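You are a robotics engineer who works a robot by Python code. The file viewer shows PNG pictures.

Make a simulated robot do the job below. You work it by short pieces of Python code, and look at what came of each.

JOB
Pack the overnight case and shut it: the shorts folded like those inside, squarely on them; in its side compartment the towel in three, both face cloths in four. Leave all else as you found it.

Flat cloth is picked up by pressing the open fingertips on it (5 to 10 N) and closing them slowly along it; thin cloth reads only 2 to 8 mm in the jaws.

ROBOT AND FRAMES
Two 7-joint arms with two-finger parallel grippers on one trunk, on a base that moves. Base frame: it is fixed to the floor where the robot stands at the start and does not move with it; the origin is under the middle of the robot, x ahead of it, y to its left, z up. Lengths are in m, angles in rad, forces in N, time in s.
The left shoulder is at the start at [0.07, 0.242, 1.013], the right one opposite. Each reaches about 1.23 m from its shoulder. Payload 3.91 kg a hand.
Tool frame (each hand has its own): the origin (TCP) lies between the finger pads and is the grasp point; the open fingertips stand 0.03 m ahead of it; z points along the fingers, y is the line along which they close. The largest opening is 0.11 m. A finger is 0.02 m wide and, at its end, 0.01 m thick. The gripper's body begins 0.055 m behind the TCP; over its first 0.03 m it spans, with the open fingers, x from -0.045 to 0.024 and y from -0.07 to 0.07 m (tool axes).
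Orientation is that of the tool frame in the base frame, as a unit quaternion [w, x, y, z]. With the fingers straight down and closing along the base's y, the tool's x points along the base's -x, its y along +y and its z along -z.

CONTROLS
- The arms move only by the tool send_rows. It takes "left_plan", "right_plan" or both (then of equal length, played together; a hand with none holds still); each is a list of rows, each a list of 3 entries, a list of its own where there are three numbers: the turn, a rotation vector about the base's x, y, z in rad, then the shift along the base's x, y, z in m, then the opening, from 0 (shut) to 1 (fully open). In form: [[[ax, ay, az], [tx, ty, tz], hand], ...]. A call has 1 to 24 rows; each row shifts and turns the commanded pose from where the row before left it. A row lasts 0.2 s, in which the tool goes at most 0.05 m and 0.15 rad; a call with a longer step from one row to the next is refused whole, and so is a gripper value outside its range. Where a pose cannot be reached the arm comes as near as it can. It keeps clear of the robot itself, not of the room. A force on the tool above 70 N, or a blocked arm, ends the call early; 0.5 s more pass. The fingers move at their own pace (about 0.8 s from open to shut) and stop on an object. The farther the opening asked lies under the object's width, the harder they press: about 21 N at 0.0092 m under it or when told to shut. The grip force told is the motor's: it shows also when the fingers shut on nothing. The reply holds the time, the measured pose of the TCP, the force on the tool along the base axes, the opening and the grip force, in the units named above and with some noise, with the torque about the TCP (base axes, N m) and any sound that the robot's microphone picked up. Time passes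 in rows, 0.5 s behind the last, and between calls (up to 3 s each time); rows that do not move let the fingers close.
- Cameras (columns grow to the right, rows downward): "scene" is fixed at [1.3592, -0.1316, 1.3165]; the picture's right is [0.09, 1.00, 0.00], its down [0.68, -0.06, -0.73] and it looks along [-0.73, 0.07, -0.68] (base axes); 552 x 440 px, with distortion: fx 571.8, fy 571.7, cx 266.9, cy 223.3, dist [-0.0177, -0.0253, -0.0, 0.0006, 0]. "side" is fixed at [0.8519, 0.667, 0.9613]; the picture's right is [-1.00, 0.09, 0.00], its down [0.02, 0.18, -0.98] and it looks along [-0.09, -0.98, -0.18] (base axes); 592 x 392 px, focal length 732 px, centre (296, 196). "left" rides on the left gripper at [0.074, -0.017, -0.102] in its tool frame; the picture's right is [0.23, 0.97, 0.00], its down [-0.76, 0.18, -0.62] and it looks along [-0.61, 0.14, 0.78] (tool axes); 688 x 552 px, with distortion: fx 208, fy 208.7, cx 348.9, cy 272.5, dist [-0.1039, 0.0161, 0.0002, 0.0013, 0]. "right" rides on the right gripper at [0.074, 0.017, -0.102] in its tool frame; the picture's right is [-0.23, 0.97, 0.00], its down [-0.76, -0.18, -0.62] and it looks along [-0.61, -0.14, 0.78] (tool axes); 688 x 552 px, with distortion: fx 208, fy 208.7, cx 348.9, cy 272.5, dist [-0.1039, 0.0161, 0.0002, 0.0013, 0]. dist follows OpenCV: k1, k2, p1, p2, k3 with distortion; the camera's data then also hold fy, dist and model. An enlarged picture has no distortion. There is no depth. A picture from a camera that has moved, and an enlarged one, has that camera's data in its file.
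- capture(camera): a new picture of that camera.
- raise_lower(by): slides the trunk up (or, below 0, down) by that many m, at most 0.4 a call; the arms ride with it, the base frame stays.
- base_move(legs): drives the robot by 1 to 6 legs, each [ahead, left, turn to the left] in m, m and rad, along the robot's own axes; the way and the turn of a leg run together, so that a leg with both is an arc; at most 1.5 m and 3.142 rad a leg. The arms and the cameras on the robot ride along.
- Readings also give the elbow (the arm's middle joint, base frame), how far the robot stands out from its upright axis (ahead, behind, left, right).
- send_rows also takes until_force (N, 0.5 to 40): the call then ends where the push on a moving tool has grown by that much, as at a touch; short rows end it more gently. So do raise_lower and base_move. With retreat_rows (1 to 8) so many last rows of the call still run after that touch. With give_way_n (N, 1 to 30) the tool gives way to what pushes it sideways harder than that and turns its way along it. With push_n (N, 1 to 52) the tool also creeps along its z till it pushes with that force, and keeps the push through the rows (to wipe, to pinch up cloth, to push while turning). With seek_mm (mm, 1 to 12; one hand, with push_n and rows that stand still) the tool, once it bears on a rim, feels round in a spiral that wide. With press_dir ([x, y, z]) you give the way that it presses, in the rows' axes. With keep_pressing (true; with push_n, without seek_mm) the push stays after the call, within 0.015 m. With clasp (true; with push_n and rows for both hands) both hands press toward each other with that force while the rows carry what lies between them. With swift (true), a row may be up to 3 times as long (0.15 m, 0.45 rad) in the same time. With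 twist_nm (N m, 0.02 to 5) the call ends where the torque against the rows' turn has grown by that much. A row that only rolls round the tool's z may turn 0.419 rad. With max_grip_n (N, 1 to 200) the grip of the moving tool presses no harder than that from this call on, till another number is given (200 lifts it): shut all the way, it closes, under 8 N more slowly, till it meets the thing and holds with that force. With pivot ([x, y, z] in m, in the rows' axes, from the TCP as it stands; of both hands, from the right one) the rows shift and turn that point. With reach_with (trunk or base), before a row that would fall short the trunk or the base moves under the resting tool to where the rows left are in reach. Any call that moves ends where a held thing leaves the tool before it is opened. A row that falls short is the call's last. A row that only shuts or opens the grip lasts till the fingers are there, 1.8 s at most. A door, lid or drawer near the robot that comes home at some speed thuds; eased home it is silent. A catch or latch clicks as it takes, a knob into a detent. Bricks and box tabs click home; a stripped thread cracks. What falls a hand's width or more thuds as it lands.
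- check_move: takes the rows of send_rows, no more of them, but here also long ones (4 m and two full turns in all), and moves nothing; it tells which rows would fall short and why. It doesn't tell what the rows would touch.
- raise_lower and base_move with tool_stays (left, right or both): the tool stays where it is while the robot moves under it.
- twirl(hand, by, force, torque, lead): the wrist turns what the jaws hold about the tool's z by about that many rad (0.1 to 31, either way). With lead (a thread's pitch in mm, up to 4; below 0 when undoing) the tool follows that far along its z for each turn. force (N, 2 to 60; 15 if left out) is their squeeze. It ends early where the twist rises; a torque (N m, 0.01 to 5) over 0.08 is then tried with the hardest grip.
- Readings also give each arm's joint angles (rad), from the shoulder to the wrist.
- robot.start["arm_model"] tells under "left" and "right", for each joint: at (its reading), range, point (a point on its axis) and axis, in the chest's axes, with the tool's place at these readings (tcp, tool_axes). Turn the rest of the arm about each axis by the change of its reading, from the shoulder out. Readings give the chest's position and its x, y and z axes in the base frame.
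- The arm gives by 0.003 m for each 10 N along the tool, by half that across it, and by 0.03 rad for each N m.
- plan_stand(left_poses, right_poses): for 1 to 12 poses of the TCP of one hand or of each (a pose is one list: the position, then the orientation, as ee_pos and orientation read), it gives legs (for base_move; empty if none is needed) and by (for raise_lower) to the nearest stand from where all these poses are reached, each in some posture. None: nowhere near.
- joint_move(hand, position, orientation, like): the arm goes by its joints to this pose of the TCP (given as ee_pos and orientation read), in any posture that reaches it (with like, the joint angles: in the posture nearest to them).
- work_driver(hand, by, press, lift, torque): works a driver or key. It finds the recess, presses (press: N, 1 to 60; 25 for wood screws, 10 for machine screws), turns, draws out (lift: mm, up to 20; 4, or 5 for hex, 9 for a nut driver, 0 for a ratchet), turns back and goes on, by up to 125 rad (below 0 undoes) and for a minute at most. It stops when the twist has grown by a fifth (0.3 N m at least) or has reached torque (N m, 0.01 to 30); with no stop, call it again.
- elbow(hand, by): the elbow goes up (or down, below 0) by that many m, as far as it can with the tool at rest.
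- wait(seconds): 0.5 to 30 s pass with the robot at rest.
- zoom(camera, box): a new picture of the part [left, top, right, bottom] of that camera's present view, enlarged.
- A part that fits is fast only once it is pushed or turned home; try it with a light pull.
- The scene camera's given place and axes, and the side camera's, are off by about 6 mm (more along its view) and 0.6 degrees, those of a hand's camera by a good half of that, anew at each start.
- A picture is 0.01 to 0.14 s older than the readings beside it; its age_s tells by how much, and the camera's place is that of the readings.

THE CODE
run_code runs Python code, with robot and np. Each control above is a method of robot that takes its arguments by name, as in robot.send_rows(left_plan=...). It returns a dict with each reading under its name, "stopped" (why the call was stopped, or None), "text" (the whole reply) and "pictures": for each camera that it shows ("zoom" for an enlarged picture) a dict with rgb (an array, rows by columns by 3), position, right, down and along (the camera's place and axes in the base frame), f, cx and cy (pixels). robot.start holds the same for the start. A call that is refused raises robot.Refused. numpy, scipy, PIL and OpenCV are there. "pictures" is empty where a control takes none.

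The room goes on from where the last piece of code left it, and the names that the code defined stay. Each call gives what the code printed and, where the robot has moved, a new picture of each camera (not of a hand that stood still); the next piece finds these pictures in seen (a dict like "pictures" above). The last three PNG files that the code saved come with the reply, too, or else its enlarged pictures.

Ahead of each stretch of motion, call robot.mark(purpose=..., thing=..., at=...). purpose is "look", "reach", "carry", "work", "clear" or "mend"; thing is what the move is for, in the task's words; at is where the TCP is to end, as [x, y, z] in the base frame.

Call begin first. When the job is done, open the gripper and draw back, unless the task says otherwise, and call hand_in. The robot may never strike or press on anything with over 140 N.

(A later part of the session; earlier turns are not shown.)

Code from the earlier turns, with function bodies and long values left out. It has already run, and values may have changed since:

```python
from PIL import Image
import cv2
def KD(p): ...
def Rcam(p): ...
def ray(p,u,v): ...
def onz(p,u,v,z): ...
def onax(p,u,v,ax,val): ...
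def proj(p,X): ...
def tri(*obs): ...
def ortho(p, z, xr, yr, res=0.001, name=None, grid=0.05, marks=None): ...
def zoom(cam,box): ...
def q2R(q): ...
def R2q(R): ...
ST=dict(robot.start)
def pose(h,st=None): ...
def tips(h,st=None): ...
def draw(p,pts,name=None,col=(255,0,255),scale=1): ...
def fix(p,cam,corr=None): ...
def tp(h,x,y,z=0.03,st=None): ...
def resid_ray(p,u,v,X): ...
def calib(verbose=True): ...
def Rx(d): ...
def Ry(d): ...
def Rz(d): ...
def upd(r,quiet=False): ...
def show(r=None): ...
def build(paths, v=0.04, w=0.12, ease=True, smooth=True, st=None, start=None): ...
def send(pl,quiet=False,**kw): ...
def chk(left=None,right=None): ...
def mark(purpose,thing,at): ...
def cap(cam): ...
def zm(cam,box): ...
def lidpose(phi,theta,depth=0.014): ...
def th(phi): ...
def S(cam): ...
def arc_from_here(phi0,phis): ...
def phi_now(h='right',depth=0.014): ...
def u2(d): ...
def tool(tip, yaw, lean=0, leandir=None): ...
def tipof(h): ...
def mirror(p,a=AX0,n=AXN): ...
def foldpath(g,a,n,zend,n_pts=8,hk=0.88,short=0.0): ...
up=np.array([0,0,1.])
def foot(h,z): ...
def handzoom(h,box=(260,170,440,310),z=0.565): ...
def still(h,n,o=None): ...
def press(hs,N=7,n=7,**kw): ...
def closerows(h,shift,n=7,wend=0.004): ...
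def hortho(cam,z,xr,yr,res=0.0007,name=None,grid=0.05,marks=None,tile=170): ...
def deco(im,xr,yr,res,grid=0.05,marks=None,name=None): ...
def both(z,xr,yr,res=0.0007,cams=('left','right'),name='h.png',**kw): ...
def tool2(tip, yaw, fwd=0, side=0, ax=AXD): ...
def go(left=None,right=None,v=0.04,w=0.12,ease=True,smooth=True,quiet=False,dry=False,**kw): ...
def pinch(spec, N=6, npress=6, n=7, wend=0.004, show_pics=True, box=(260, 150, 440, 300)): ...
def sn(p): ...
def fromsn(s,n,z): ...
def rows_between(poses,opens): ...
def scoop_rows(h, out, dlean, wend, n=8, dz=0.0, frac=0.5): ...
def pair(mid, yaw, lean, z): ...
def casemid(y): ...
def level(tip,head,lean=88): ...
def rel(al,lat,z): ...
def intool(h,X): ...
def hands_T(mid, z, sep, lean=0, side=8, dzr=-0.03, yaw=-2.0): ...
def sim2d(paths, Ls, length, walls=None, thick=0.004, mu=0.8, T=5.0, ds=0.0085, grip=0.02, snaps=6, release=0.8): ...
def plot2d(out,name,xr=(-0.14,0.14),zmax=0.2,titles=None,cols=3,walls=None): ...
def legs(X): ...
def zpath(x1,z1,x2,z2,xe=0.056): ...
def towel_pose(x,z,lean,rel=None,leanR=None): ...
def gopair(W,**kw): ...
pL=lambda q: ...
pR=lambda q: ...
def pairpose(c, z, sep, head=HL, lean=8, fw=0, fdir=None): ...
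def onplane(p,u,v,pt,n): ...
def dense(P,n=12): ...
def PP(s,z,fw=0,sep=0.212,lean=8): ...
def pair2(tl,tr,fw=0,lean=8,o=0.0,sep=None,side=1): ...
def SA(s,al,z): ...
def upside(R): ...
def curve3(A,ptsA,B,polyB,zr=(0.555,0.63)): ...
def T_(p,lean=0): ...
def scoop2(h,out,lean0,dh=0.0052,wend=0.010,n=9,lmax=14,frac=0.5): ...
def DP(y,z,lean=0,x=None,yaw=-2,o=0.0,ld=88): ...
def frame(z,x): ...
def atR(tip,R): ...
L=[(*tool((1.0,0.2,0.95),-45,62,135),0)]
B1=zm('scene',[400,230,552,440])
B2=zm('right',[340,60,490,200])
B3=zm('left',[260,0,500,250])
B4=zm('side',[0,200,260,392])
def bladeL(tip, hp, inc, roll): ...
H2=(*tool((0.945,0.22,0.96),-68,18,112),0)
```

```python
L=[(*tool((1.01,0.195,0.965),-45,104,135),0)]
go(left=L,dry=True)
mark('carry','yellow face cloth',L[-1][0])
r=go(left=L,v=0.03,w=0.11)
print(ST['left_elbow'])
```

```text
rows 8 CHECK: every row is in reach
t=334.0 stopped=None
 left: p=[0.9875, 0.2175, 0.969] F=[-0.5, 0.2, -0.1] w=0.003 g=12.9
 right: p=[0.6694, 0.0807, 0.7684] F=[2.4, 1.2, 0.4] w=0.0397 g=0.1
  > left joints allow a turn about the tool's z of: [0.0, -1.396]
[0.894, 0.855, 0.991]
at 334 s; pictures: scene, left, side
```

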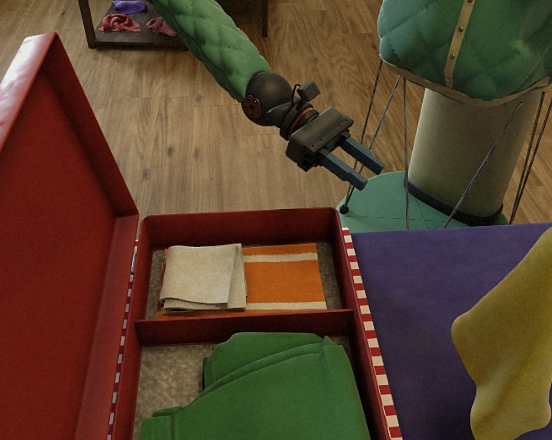

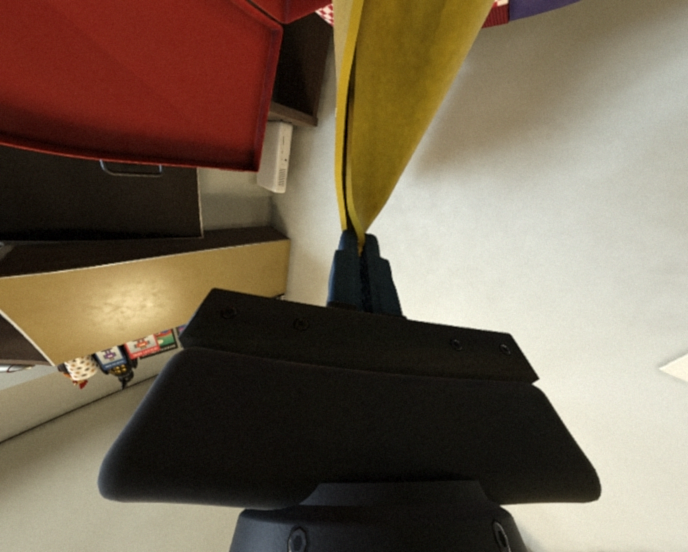

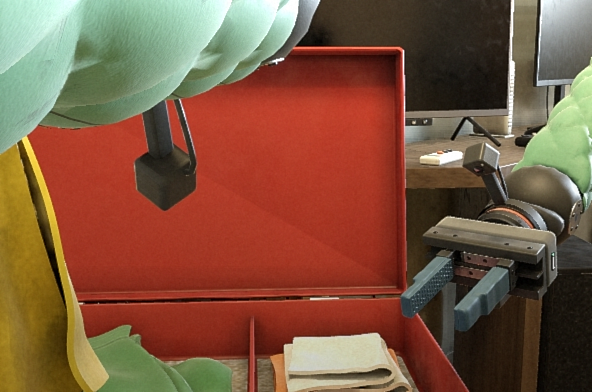

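```python
B1=zm('scene',[400,230,552,440]); B2=zm('right',[320,50,480,200]); B4=zm('side',[0,150,300,392])
Image.fromarray(np.hstack([cv2.resize(B1['rgb'],(683,548)),B2['rgb']])).save('a.png')
Image.fromarray(B4['rgb']).save('b.png')
```

```text
at 334 s; pictures: a.png, b.png
```

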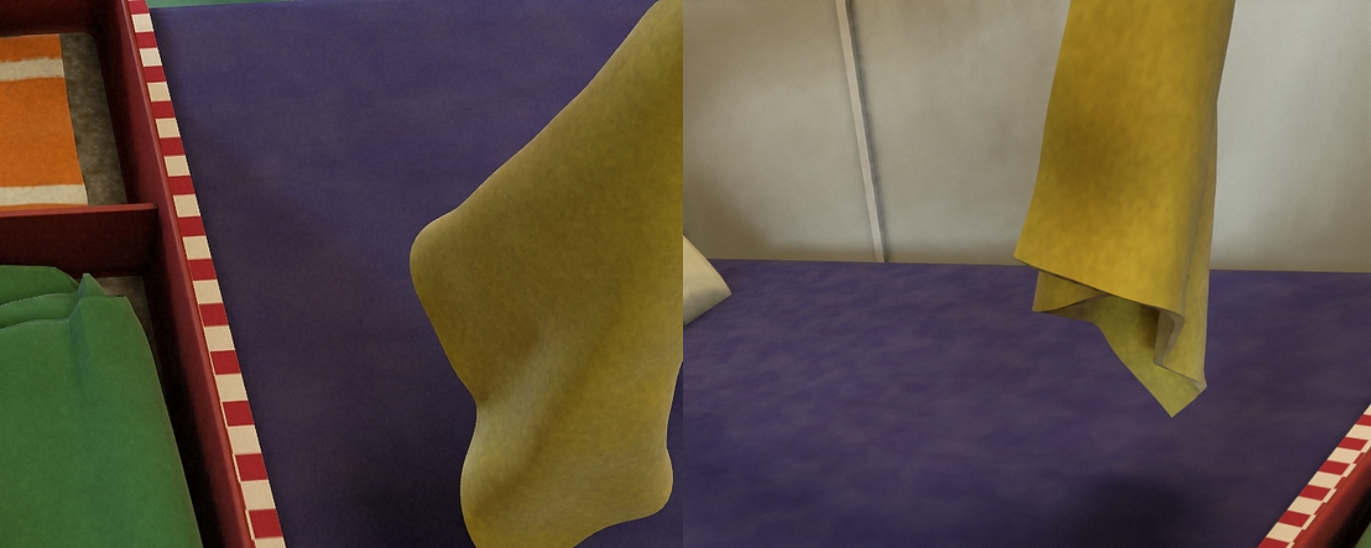

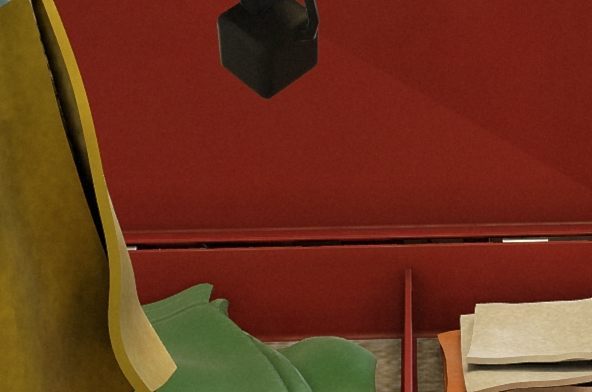

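```python
B2=zm('right',[355,85,445,160]); B4=zm('side',[20,280,170,392]); B1=cap('scene')
Image.fromarray(np.hstack([B2['rgb'],cv2.resize(B4['rgb'],(828,548))])).save('a.png')
print(B4['rgb'].shape)
```

```text
(392, 592, 3)
at 334 s; pictures: a.png
```

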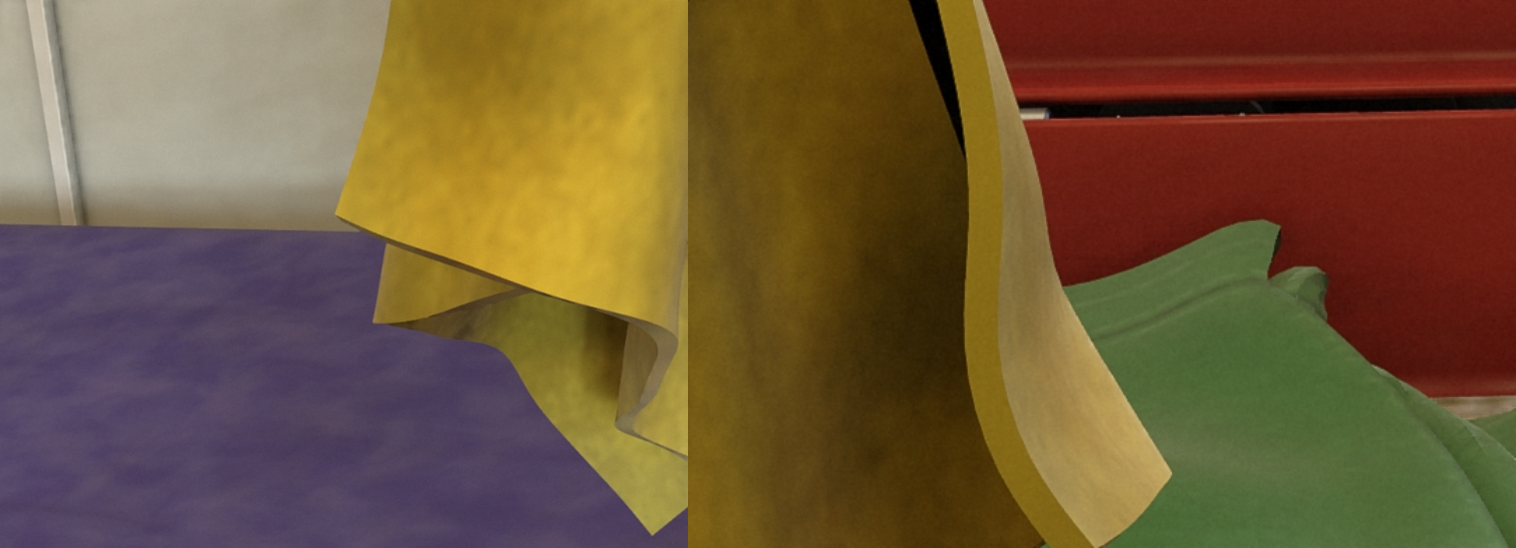

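```python
k=392/548; kx=592/828
def s4(u,v): return ((u-688)*kx,v*k)
print('Yc',tri((B2,336,215),(B4,*s4(1088,553))))
eSd=[s4(*p) for p in[(958,0),(975,100),(984,200),(984,300),(988,380),(1008,450),(1045,505),(1088,553)]]
def curveD(A,ptsA,B,polyB,dr=(0.2,0.6)):
    polyB=dense(np.array(polyB,float),40); out=[]
    for uv in ptsA:
        o,d=ray(A,*uv); d=d/np.linalg.norm(d); ts=np.arange(dr[0],dr[1],0.0005); X=o+np.outer(ts,d); q=proj(B,X)
        e=np.linalg.norm(q[:,None]-polyB[None],axis=2).min(1); i=e.argmin(); out.append((X[i].round(4),round(float(e[i]),1)))
    return out
for o in curveD(B2,[(352,175),(368,130),(380,75),(389,5)],B4,eSd): print('edge',o)
hem=[s4(*p) for p in[(1095,548),(1140,515),(1172,474)]]
for o in curveD(B2,[(420,250),(500,279),(580,303),(660,327)],B4,hem): print('hem',o)
print(tipof('left'))
```

```text
Yc (array([0.9447, 0.2181, 0.7562]), [0.0002, 0.0002])
edge (array([0.9496, 0.2168, 0.7622]), 1.1)
edge (array([0.9545, 0.2155, 0.7691]), 0.7)
edge (array([0.9569, 0.214 , 0.7783]), 1.1)
edge (array([0.9574, 0.2122, 0.79  ]), 1.2)
hem (array([0.9435, 0.1944, 0.7498]), 0.2)
hem (array([0.9438, 0.1737, 0.7444]), 0.2)
hem (array([0.9453, 0.1546, 0.7398]), 4.2)
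hem (array([0.9492, 0.1373, 0.7343]), 14.2)
[1.0079 0.1962 0.9638]
at 334 s; pictures: none, as the robot has not moved
```

```python
L=[(*tool((0.975,0.205,0.96),-48,60,132),0),(*tool((0.945,0.22,0.96),-66,14,114),0)]
go(left=L,dry=True)
mark('carry','yellow face cloth',L[-1][0])
r=go(left=L,v=0.03,w=0.11)
print(ST['left_elbow'])
```

```text
rows 12 CHECK: every row is in reach
t=338.5 stopped=None
 left: p=[0.9435, 0.2251, 0.9784] F=[-0.2, 0.5, -0.1] w=0.003 g=12.8
 right: p=[0.6692, 0.0805, 0.7684] F=[2.1, 1.2, 0.5] w=0.0397 g=0.1
  > left joints allow a turn about the tool's z of: [0.349, -5.76]
[0.93, 0.731, 0.831]
at 339 s; pictures: scene, left, side
```

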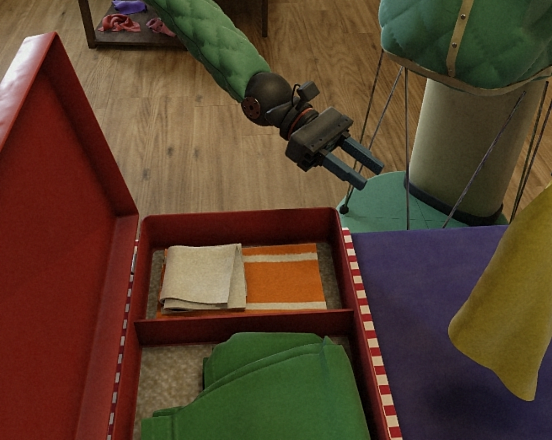

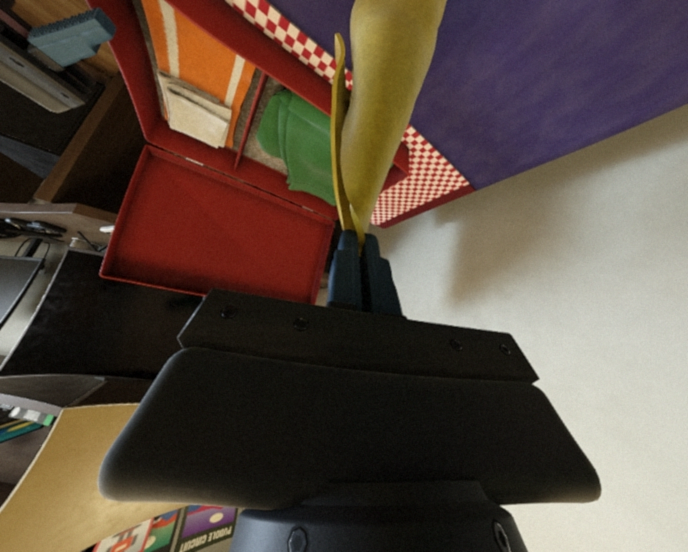

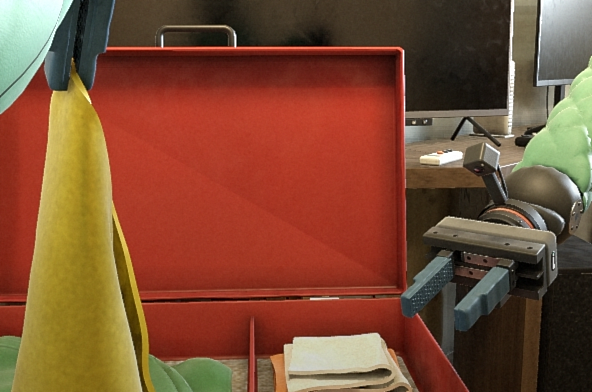

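```python
B1=zm('scene',[380,200,552,400]); B2=zm('right',[320,50,520,230]); B4=zm('side',[20,180,340,392])
Image.fromarray(np.hstack([cv2.resize(B1['rgb'],(683,548)),B2['rgb']])).save('a.png')
Image.fromarray(B4['rgb']).save('b.png')
```

```text
at 341 s; pictures: a.png, b.png
```

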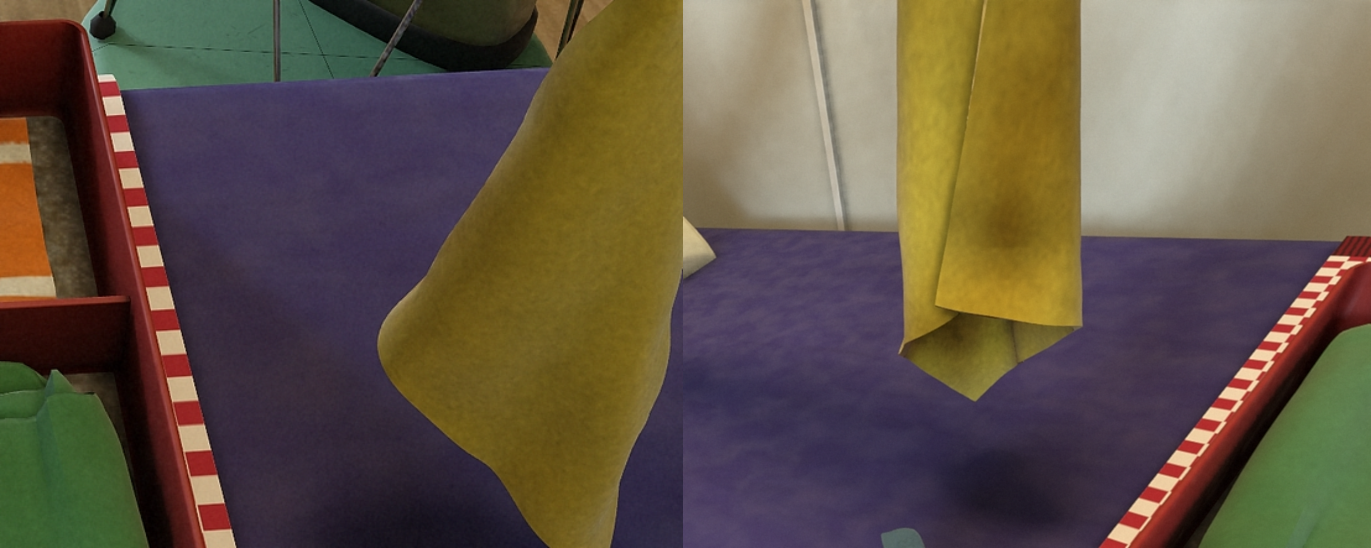

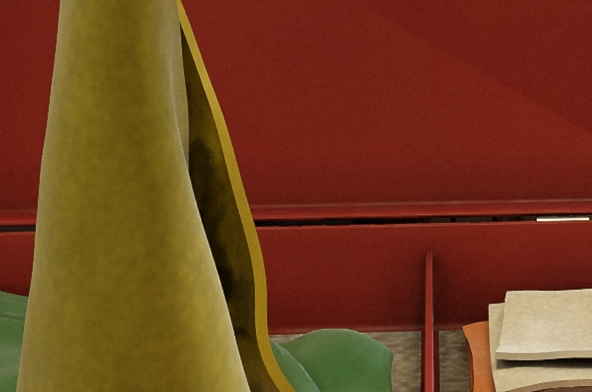

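```python
B2=zm('right',[370,110,470,200]); B3=zm('left',[290,0,440,130]); B4=zm('side',[70,290,220,392])
Image.fromarray(np.hstack([B2['rgb'],B3['rgb']])).save('a.png')
Image.fromarray(B4['rgb']).save('b.png')
```

```text
at 344 s; pictures: a.png, b.png
```

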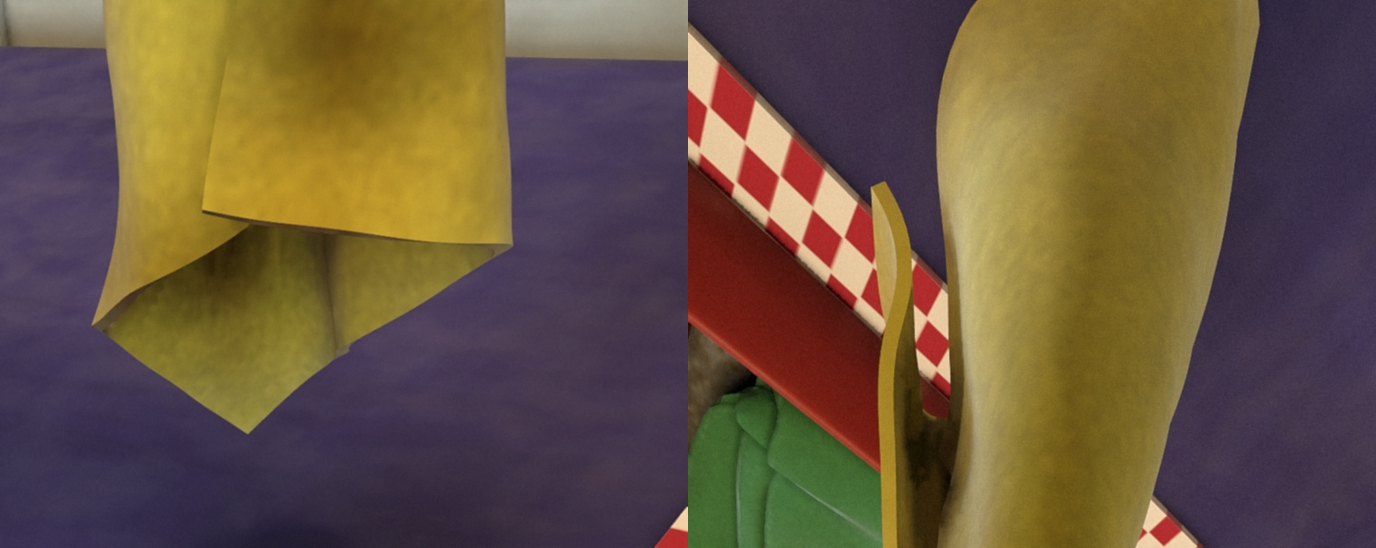

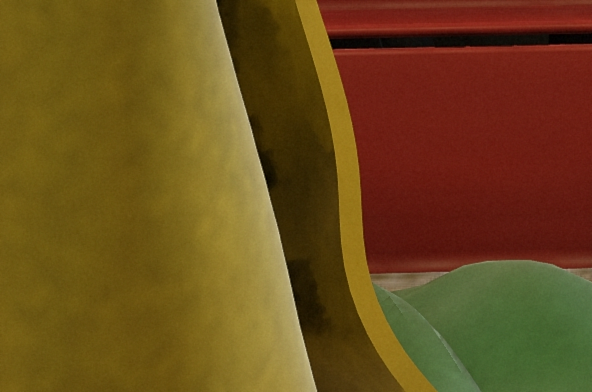

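```python
Yc,res=tri((B2,204,211),(B3,190,184)); print('Yc',Yc,res)
eSd=[(305,0),(328,70),(345,140),(350,200),(355,260),(370,320),(400,365),(420,392),(450,425)]
for o in curveD(B2,[(207,180),(212,140),(218,100),(226,55),(232,10)],B4,eSd): print('edge',o)
hemL=[(186,188),(192,250),(200,310),(222,390),(232,415)]
for o in curveD(B2,[(250,222),(300,229),(350,236),(400,241),(450,244)],B3,hemL): print('hem',o)
for uv in [(250,130),(253,200),(260,270),(262,350)]:
    print('roll silhouette',onz(B3,*uv,0.74).round(3),onz(B3,*uv,0.77).round(3))
print('inner hem',[onplane(B2,u,v,Yc+u2(20)*0.022,u2(20)).round(3) for u,v in[(250,227),(190,262),(130,292),(93,324)]])
print(tipof('left'),ST['left_elbow'],ST['right_elbow'])
```

```text
Yc [0.8916 0.1902 0.7381] [0.0013, 0.0013]
edge (array([0.8937, 0.1918, 0.7437]), 1.0)
edge (array([0.8977, 0.1928, 0.7511]), 0.1)
edge (array([0.9012, 0.1931, 0.7584]), 0.8)
edge (array([0.9034, 0.192 , 0.767 ]), 1.0)
edge (array([0.9038, 0.1904, 0.7758]), 1.2)
hem (array([0.8958, 0.1804, 0.7337]), 0.6)
hem (array([0.9023, 0.1696, 0.73  ]), 0.3)
hem (array([0.9089, 0.1589, 0.7264]), 0.7)
hem (array([0.9177, 0.1494, 0.7221]), 0.9)
hem (array([0.9262, 0.1397, 0.7184]), 0.4)
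roll silhouette [0.901 0.209 0.74 ] [0.898 0.222 0.77 ]
roll silhouette [0.908 0.199 0.74 ] [0.904 0.212 0.77 ]
roll silhouette [0.918 0.187 0.74 ] [0.913 0.202 0.77 ]
roll silhouette [0.929 0.171 0.74 ] [0.923 0.188 0.77 ]
inner hem [array([0.914, 0.192, 0.723]), array([0.908, 0.208, 0.715]), array([0.902, 0.226, 0.707]), array([0.897, 0.238, 0.698])]
[0.9516 0.2085 0.9547] [0.93, 0.731, 0.831] [0.194, -0.314, 1.073]
at 344 s; pictures: none, as the robot has not moved
```

```python
RC=frame([0.52,-0.79,-0.33],[0.45,0.08,0.89])
nC=RC[:,1]*np.sign(RC[:,1]@u2(29)); print(RC.round(3),nC)
E=np.array([0.8977,0.1928,0.751])
TC=E+RC[:,2]*0.027-nC*0.0105
Rw=[(*tool((0.78,0.19,0.775),-180,72,180),0.33),(*atR(TC-RC[:,2]*0.085-nC*0.008,RC),0.28),(*atR(TC-RC[:,2]*0.05,RC),0.28)]
go(right=Rw+[(*atR(TC,RC),0.28)],dry=True)
mark('reach','yellow face cloth',atR(TC,RC)[0])
r=go(right=Rw,v=0.03)
print(ST['right_elbow'],ST['right_joint angles'])
```

```text
[[ 0.517 -0.68   0.519]
 [-0.017 -0.615 -0.789]
 [ 0.856  0.399 -0.329]] [ 0.6804  0.6146 -0.3992]
rows 18 CHECK: every row is in reach
t=352.4 stopped=None
 left: p=[0.9436, 0.2251, 0.9785] F=[0.0, 0.1, 0.0] w=0.003 g=13.1
 right: p=[0.863, 0.2274, 0.7728] F=[0.5, -0.8, -1.4] w=0.0306 g=0.1
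  > right joints allow a turn about the tool's z of: [4.363, -0.175]
[0.576, -0.012, 1.0971] [1.773, -0.367, -2.018, 1.798, 0.728, -1.894, -1.239]
at 353 s; pictures: scene, right, side
```

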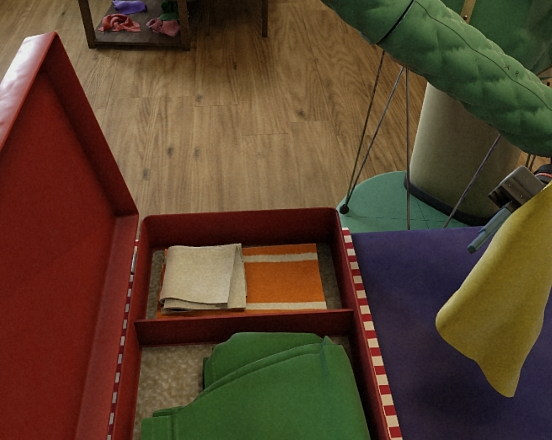

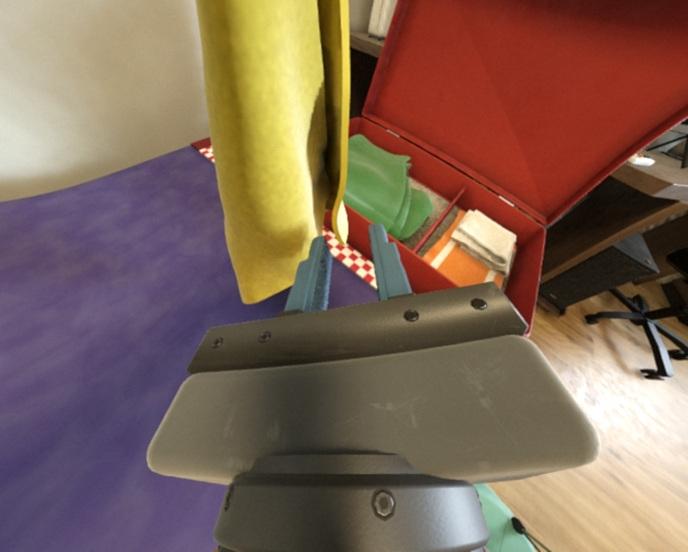

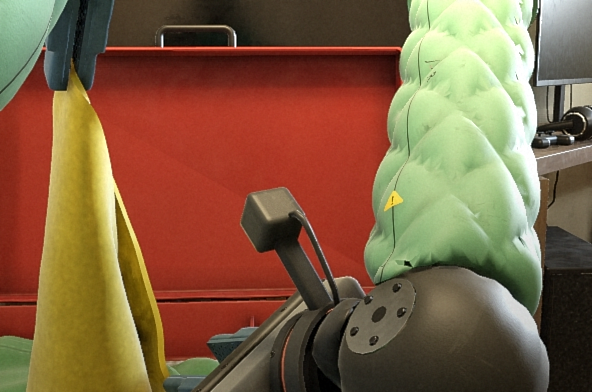

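```python
Tf=np.array([TC+nC*s*w+RC[:,0]*x for s in(-1,1) for w in(0.0154,0.0254) for x in(-.01,.01)])
B2=zm('right',[260,120,440,280]); B3=zm('left',[270,0,440,140]); B4=zm('side',[70,250,290,392])
Image.fromarray(np.hstack([draw(B2,Tf),draw(B3,Tf)])).save('a.png')
Image.fromarray(draw(B4,Tf)).save('b.png')
```

```text
at 353 s; pictures: a.png, b.png
```

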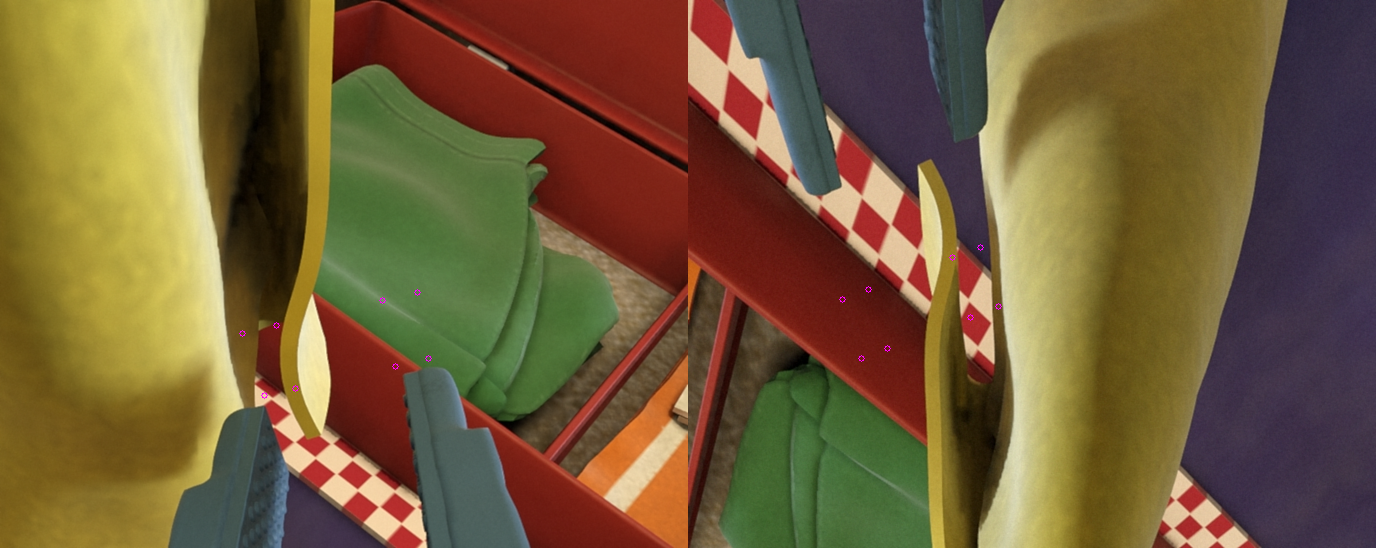

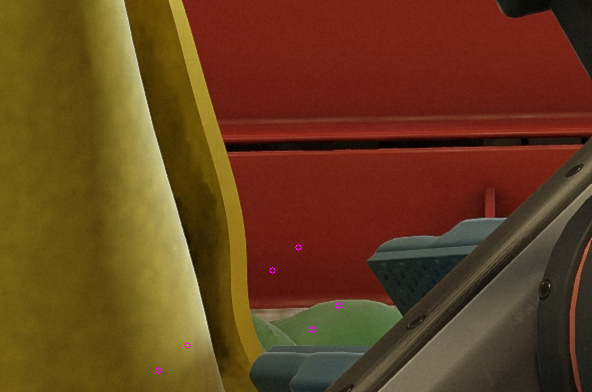

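```python
Y1,res=tri((B2,313,436),(B3,238,162)); print(Y1,res)
eL=[(238,162),(250,195),(259,230),(258,265),(248,310),(245,360),(246,450),(250,545)]
E3=curveD(B2,[(300,410),(290,375),(289,340),(297,305),(312,250)],B3,eL,dr=(0.08,0.3))
p0=tipof('right'); _,Rr=pose('right'); nn=Rr[:,1]*np.sign(Rr[:,1]@nC)
for X,e in [(Y1,0)]+E3: print(np.round(X,4),e,'tool x,n,z',np.round([(X-p0)@Rr[:,0],(X-p0)@nn,(X-p0)@Rr[:,2]],4))
B2b=zm('right',[260,120,440,280]); B3b=zm('left',[270,0,440,140])
Image.fromarray(np.hstack([B2b['rgb'],B3b['rgb']])).save('a.png')
```

```text
[0.8915 0.1922 0.7396] [0.0008, 0.0008]
[0.8915 0.1922 0.7396] 0 tool x,n,z [-0.0131  0.011   0.0235]
[0.9063 0.1752 0.7248] 0.1 tool x,n,z [-0.0179  0.0166  0.0494]
[0.9034 0.189  0.7521] 0.0 tool x,n,z [0.0038 0.0121 0.0281]
[0.9044 0.1907 0.7649] 0.0 tool x,n,z [0.0152 0.0087 0.0231]
[0.9049 0.189  0.7744] 0.3 tool x,n,z [0.0236 0.0042 0.0215]
[0.9081 0.1815 0.7841] 0.2 tool x,n,z [ 0.0337 -0.0021  0.0259]
at 353 s; pictures: a.png
```

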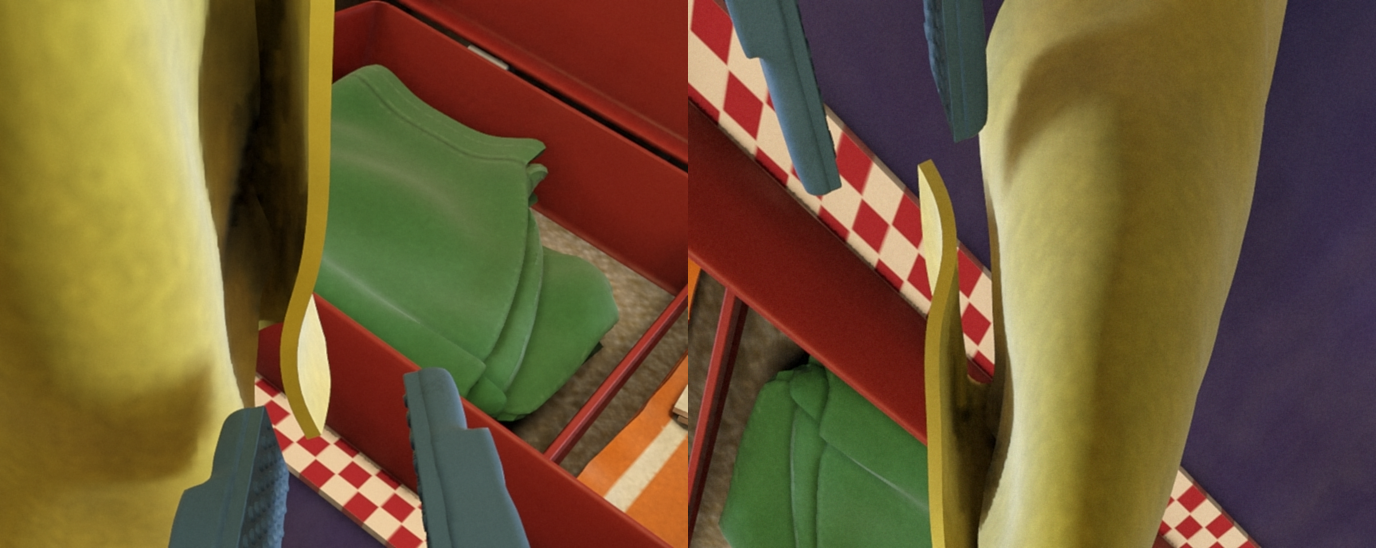

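```python
z=Rr[:,2]
steps=[z*0.008+nn*0.0015,z*0.008+nn*0.001]+[z*0.006]*5+[z*0.004]
rows=[[[0,0,0],list(map(float,d)),0.28] for d in steps]
r=send({'right_plan':rows})
B2=zm('right',[260,140,440,300]); B3=zm('left',[270,0,440,140])
Image.fromarray(np.hstack([B2['rgb'],B3['rgb']])).save('a.png')
```

```text
t=355.1 stopped=None
 left: p=[0.9436, 0.2252, 0.9785] F=[0.1, 0.1, 0.0] w=0.003 g=13.2
 right: p=[0.8903, 0.1894, 0.7545] F=[0.3, -1.0, -1.2] w=0.0306 g=0.1
  > right joints allow a turn about the tool's z of: [4.712, -0.349]
at 356 s; pictures: scene, right, side, a.png
```

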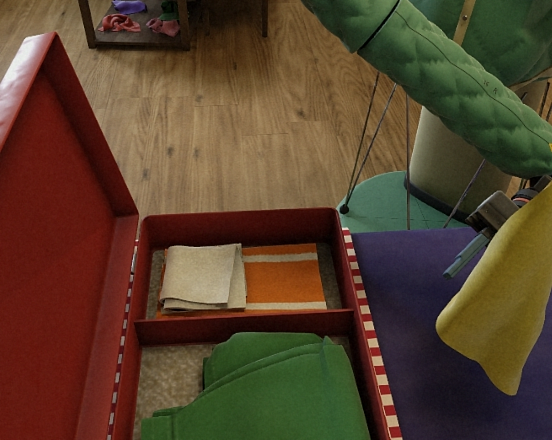

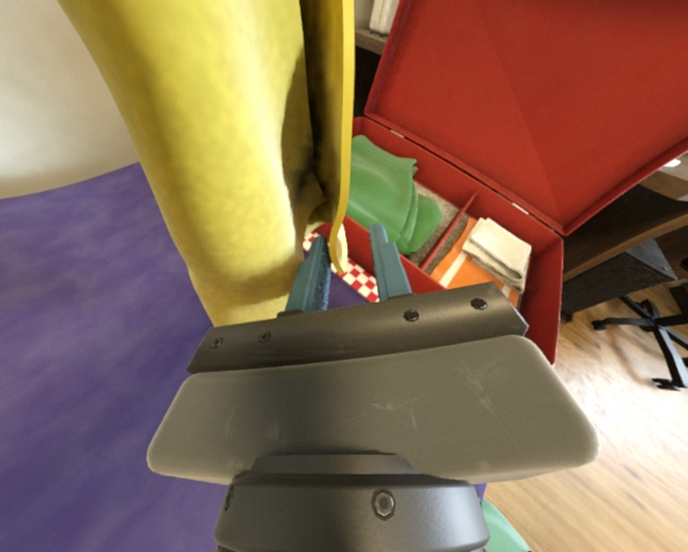

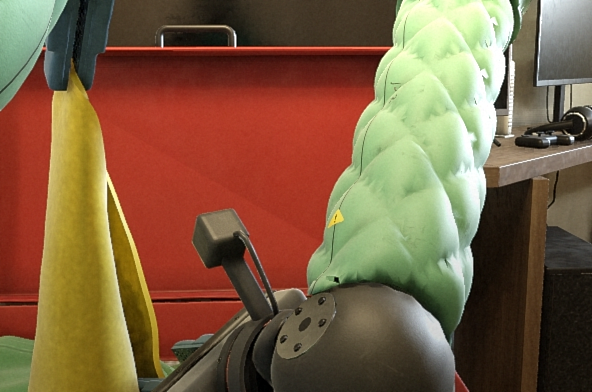

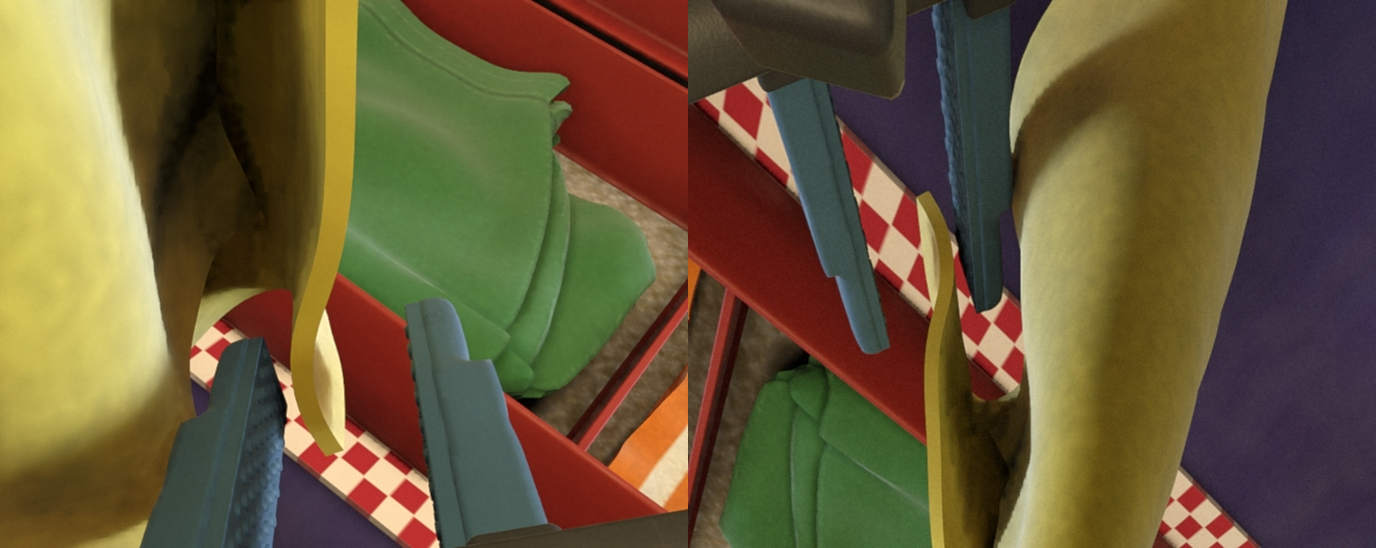

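```python
Y1,res=tri((B2,332,452),(B3,238,195)); p0=tipof('right'); _,Rr=pose('right'); z=Rr[:,2]
loc=[(Y1-p0)@Rr[:,0],(Y1-p0)@nn,(Y1-p0)@z]; print(np.round(loc,4),res)
adv=float(np.clip(0.028+loc[2],0,0.014))
rows=[[[0,0,0],list(map(float,z*adv/2+Rr[:,0]*0.001)),0.28]]*2
rows+=[[[0,0,0],list(map(float,nn*0.002)),o] for o in(0.21,0.14,0.07,0.0)]+[[[0,0,0],[0,0,0],0.0]]*3
r=send({'right_plan':rows})
B2=zm('right',[260,140,440,300]); B3=zm('left',[270,0,440,140])
Image.fromarray(np.hstack([B2['rgb'],B3['rgb']])).save('a.png')
B5=zm('side',[20,30,170,130]); Image.fromarray(B5['rgb']).save('b.png')
```

```text
[-0.0102  0.0055 -0.0198] [0.0021, 0.0021]
t=357.8 stopped=None
 left: p=[0.9435, 0.2251, 0.9786] F=[0.0, 0.1, 0.0] w=0.003 g=13.0
 right: p=[0.9017, 0.1877, 0.751] F=[0.0, -1.0, -1.0] w=0.0032 g=18.1
  > right joints allow a turn about the tool's z of: [4.538, -0.175]
at 359 s; pictures: scene, right, side, a.png, b.png
```

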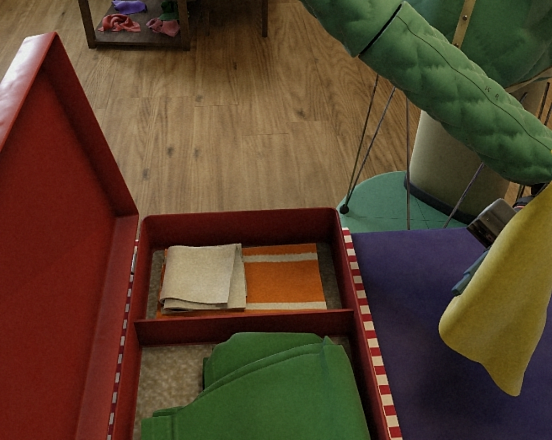

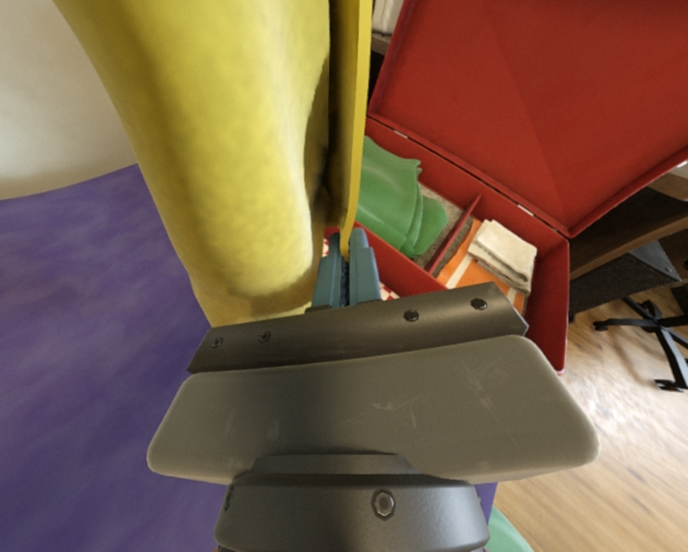

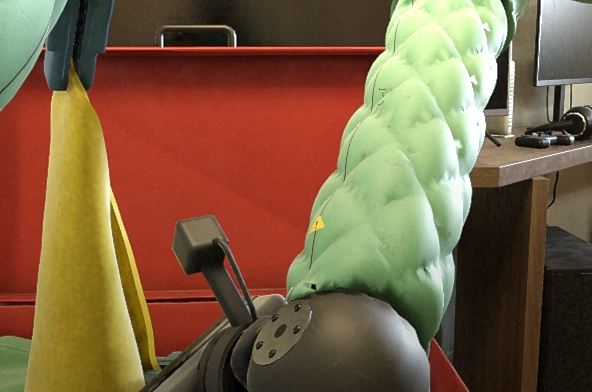

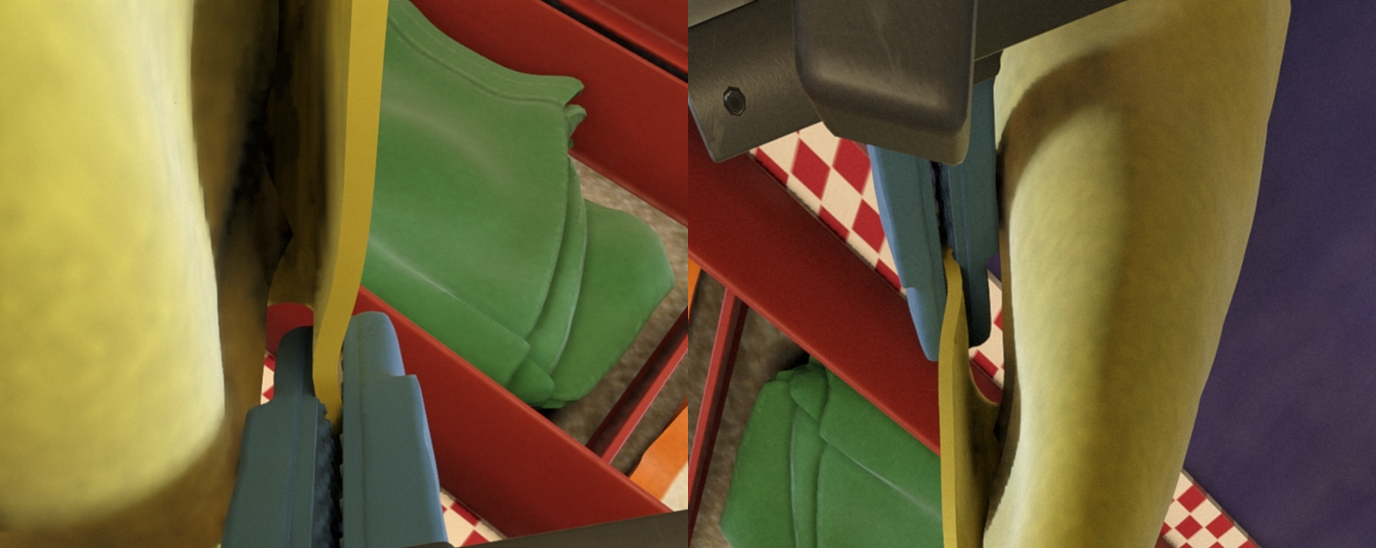

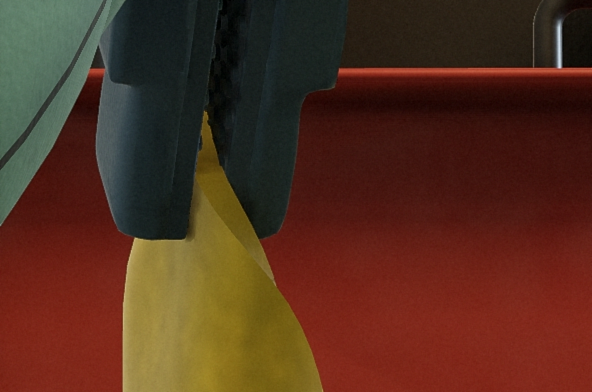

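```python
def pt(tip,head,inc): return (*tool(tip,head-180,90-inc,head+180),0.0)
Rw=[pt((0.905,0.145,0.755),-10,25),pt((0.915,0.14,0.785),45,38),pt((0.93,0.15,0.82),78,60),pt((0.94,0.17,0.85),90,80)]
L=[(*tool((0.955,0.22,0.948),-65,14,115),0),(*tool((0.955,0.275,0.928),-62,14,115),0),(*tool((0.95,0.338,0.895),-57,14,110),0),(*tool((0.94,0.385,0.85),-52,14,100),0)]
for a,b in zip(L,Rw): print(round(np.linalg.norm(a[0]+a[1][:,2]*.015-b[0]-b[1][:,2]*.015),3),end=' ')
pl,Rl=pose('left'); pr,Rr=pose('right'); print('now',np.linalg.norm(pl+Rl[:,2]*.015-pr-Rr[:,2]*.015))
go(left=L,right=Rw,dry=True)
```

```text
0.224 0.214 0.214 0.221 now 0.2276660725151668
rows 25 CHECK: every row is in reach
at 359 s; pictures: scene, side
```

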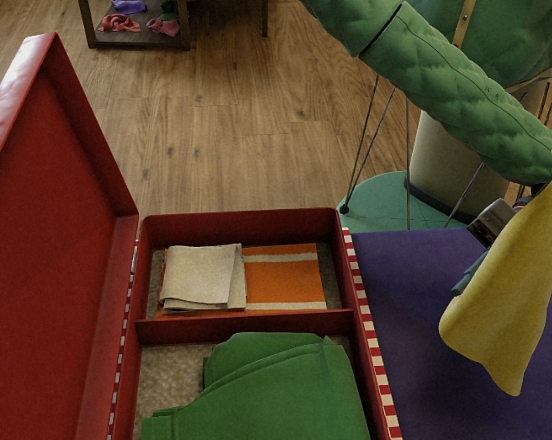

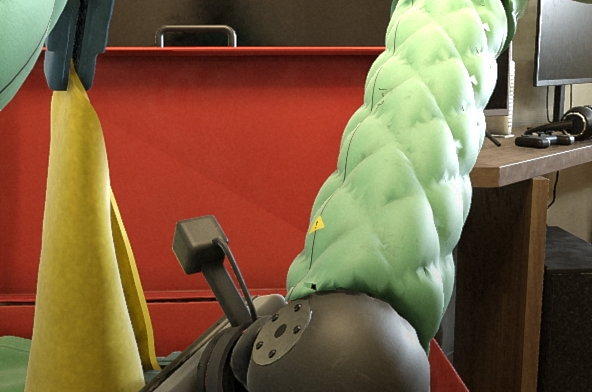

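```python
mark('carry','yellow face cloth',Rw[-1][0])
r=go(left=L,right=Rw,v=0.03,w=0.13)
print(ST['left_elbow'],ST['right_elbow'])
```

```text
t=364.2 stopped=None
 left: p=[0.938, 0.3922, 0.8794] F=[0.0, 0.2, 0.1] w=0.003 g=13.1
 right: p=[0.94, 0.1658, 0.8795] F=[0.4, 0.1, 0.0] w=0.003 g=17.7
  > left joints allow a turn about the tool's z of: [0.349, -6.283]
  > right joints allow a turn about the tool's z of: [0.349, -1.92]
[0.812, 0.923, 1.134] [0.502, 0.001, 1.295]
at 364 s; pictures: scene, right, left, side
```

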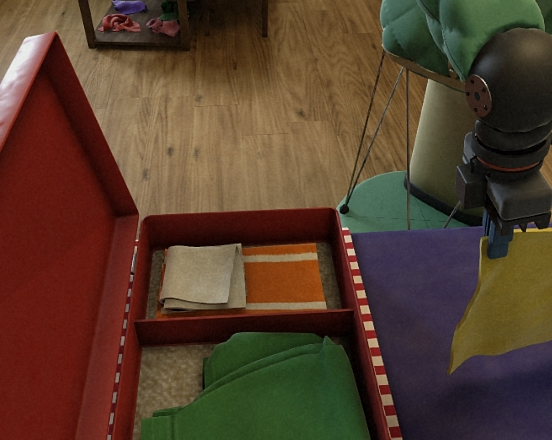

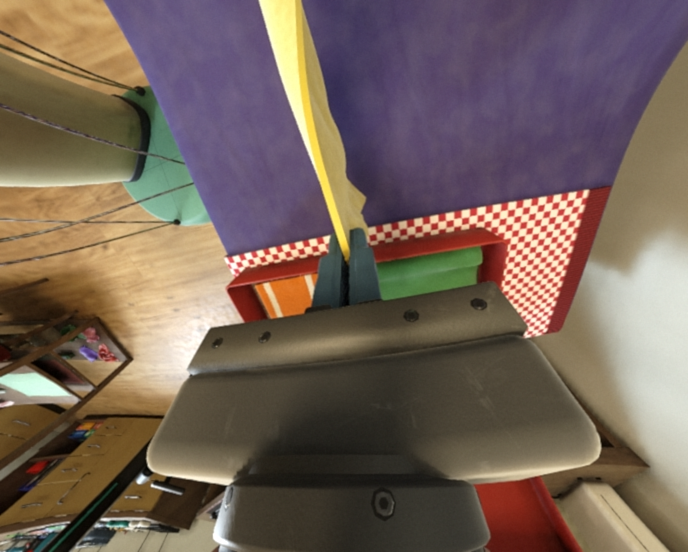

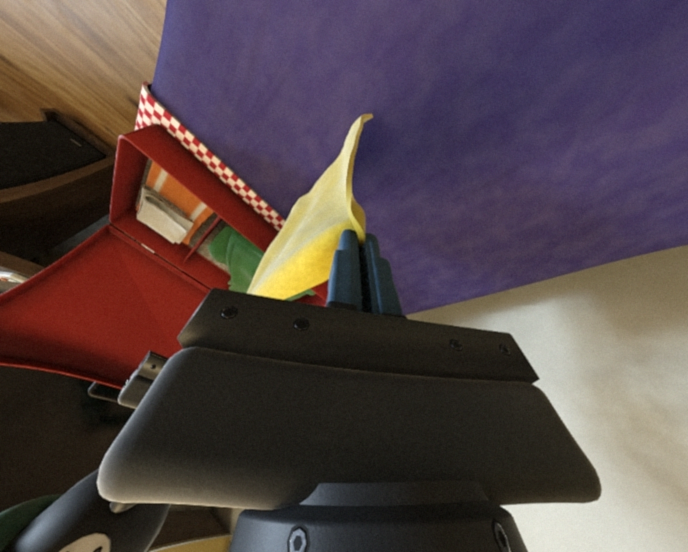

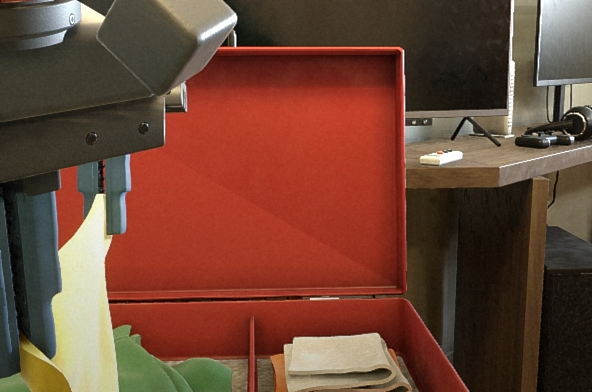

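```python
B1=zm('scene',[420,210,552,390]); B2=zm('right',[230,0,440,260]); B3=zm('left',[230,90,440,310]); B4=zm('side',[0,180,200,392])
Image.fromarray(np.hstack([B2['rgb'],B3['rgb']])).save('a.png')
Image.fromarray(np.hstack([cv2.resize(B1['rgb'],(683,548)),cv2.resize(B4['rgb'],(828,548))])).save('b.png')
sc=cap('scene'); R_=cap('right'); L_=cap('left')
print('right lower corner',tri((sc,449,374),(R_,366,199)))
print(tipof('left'),tipof('right'))
```

```text
right lower corner (array([0.9585, 0.1612, 0.627 ]), [0.0006, 0.0006])
[0.9393 0.385  0.8503] [0.9399 0.171  0.85  ]
at 367 s; pictures: a.png, b.png
```

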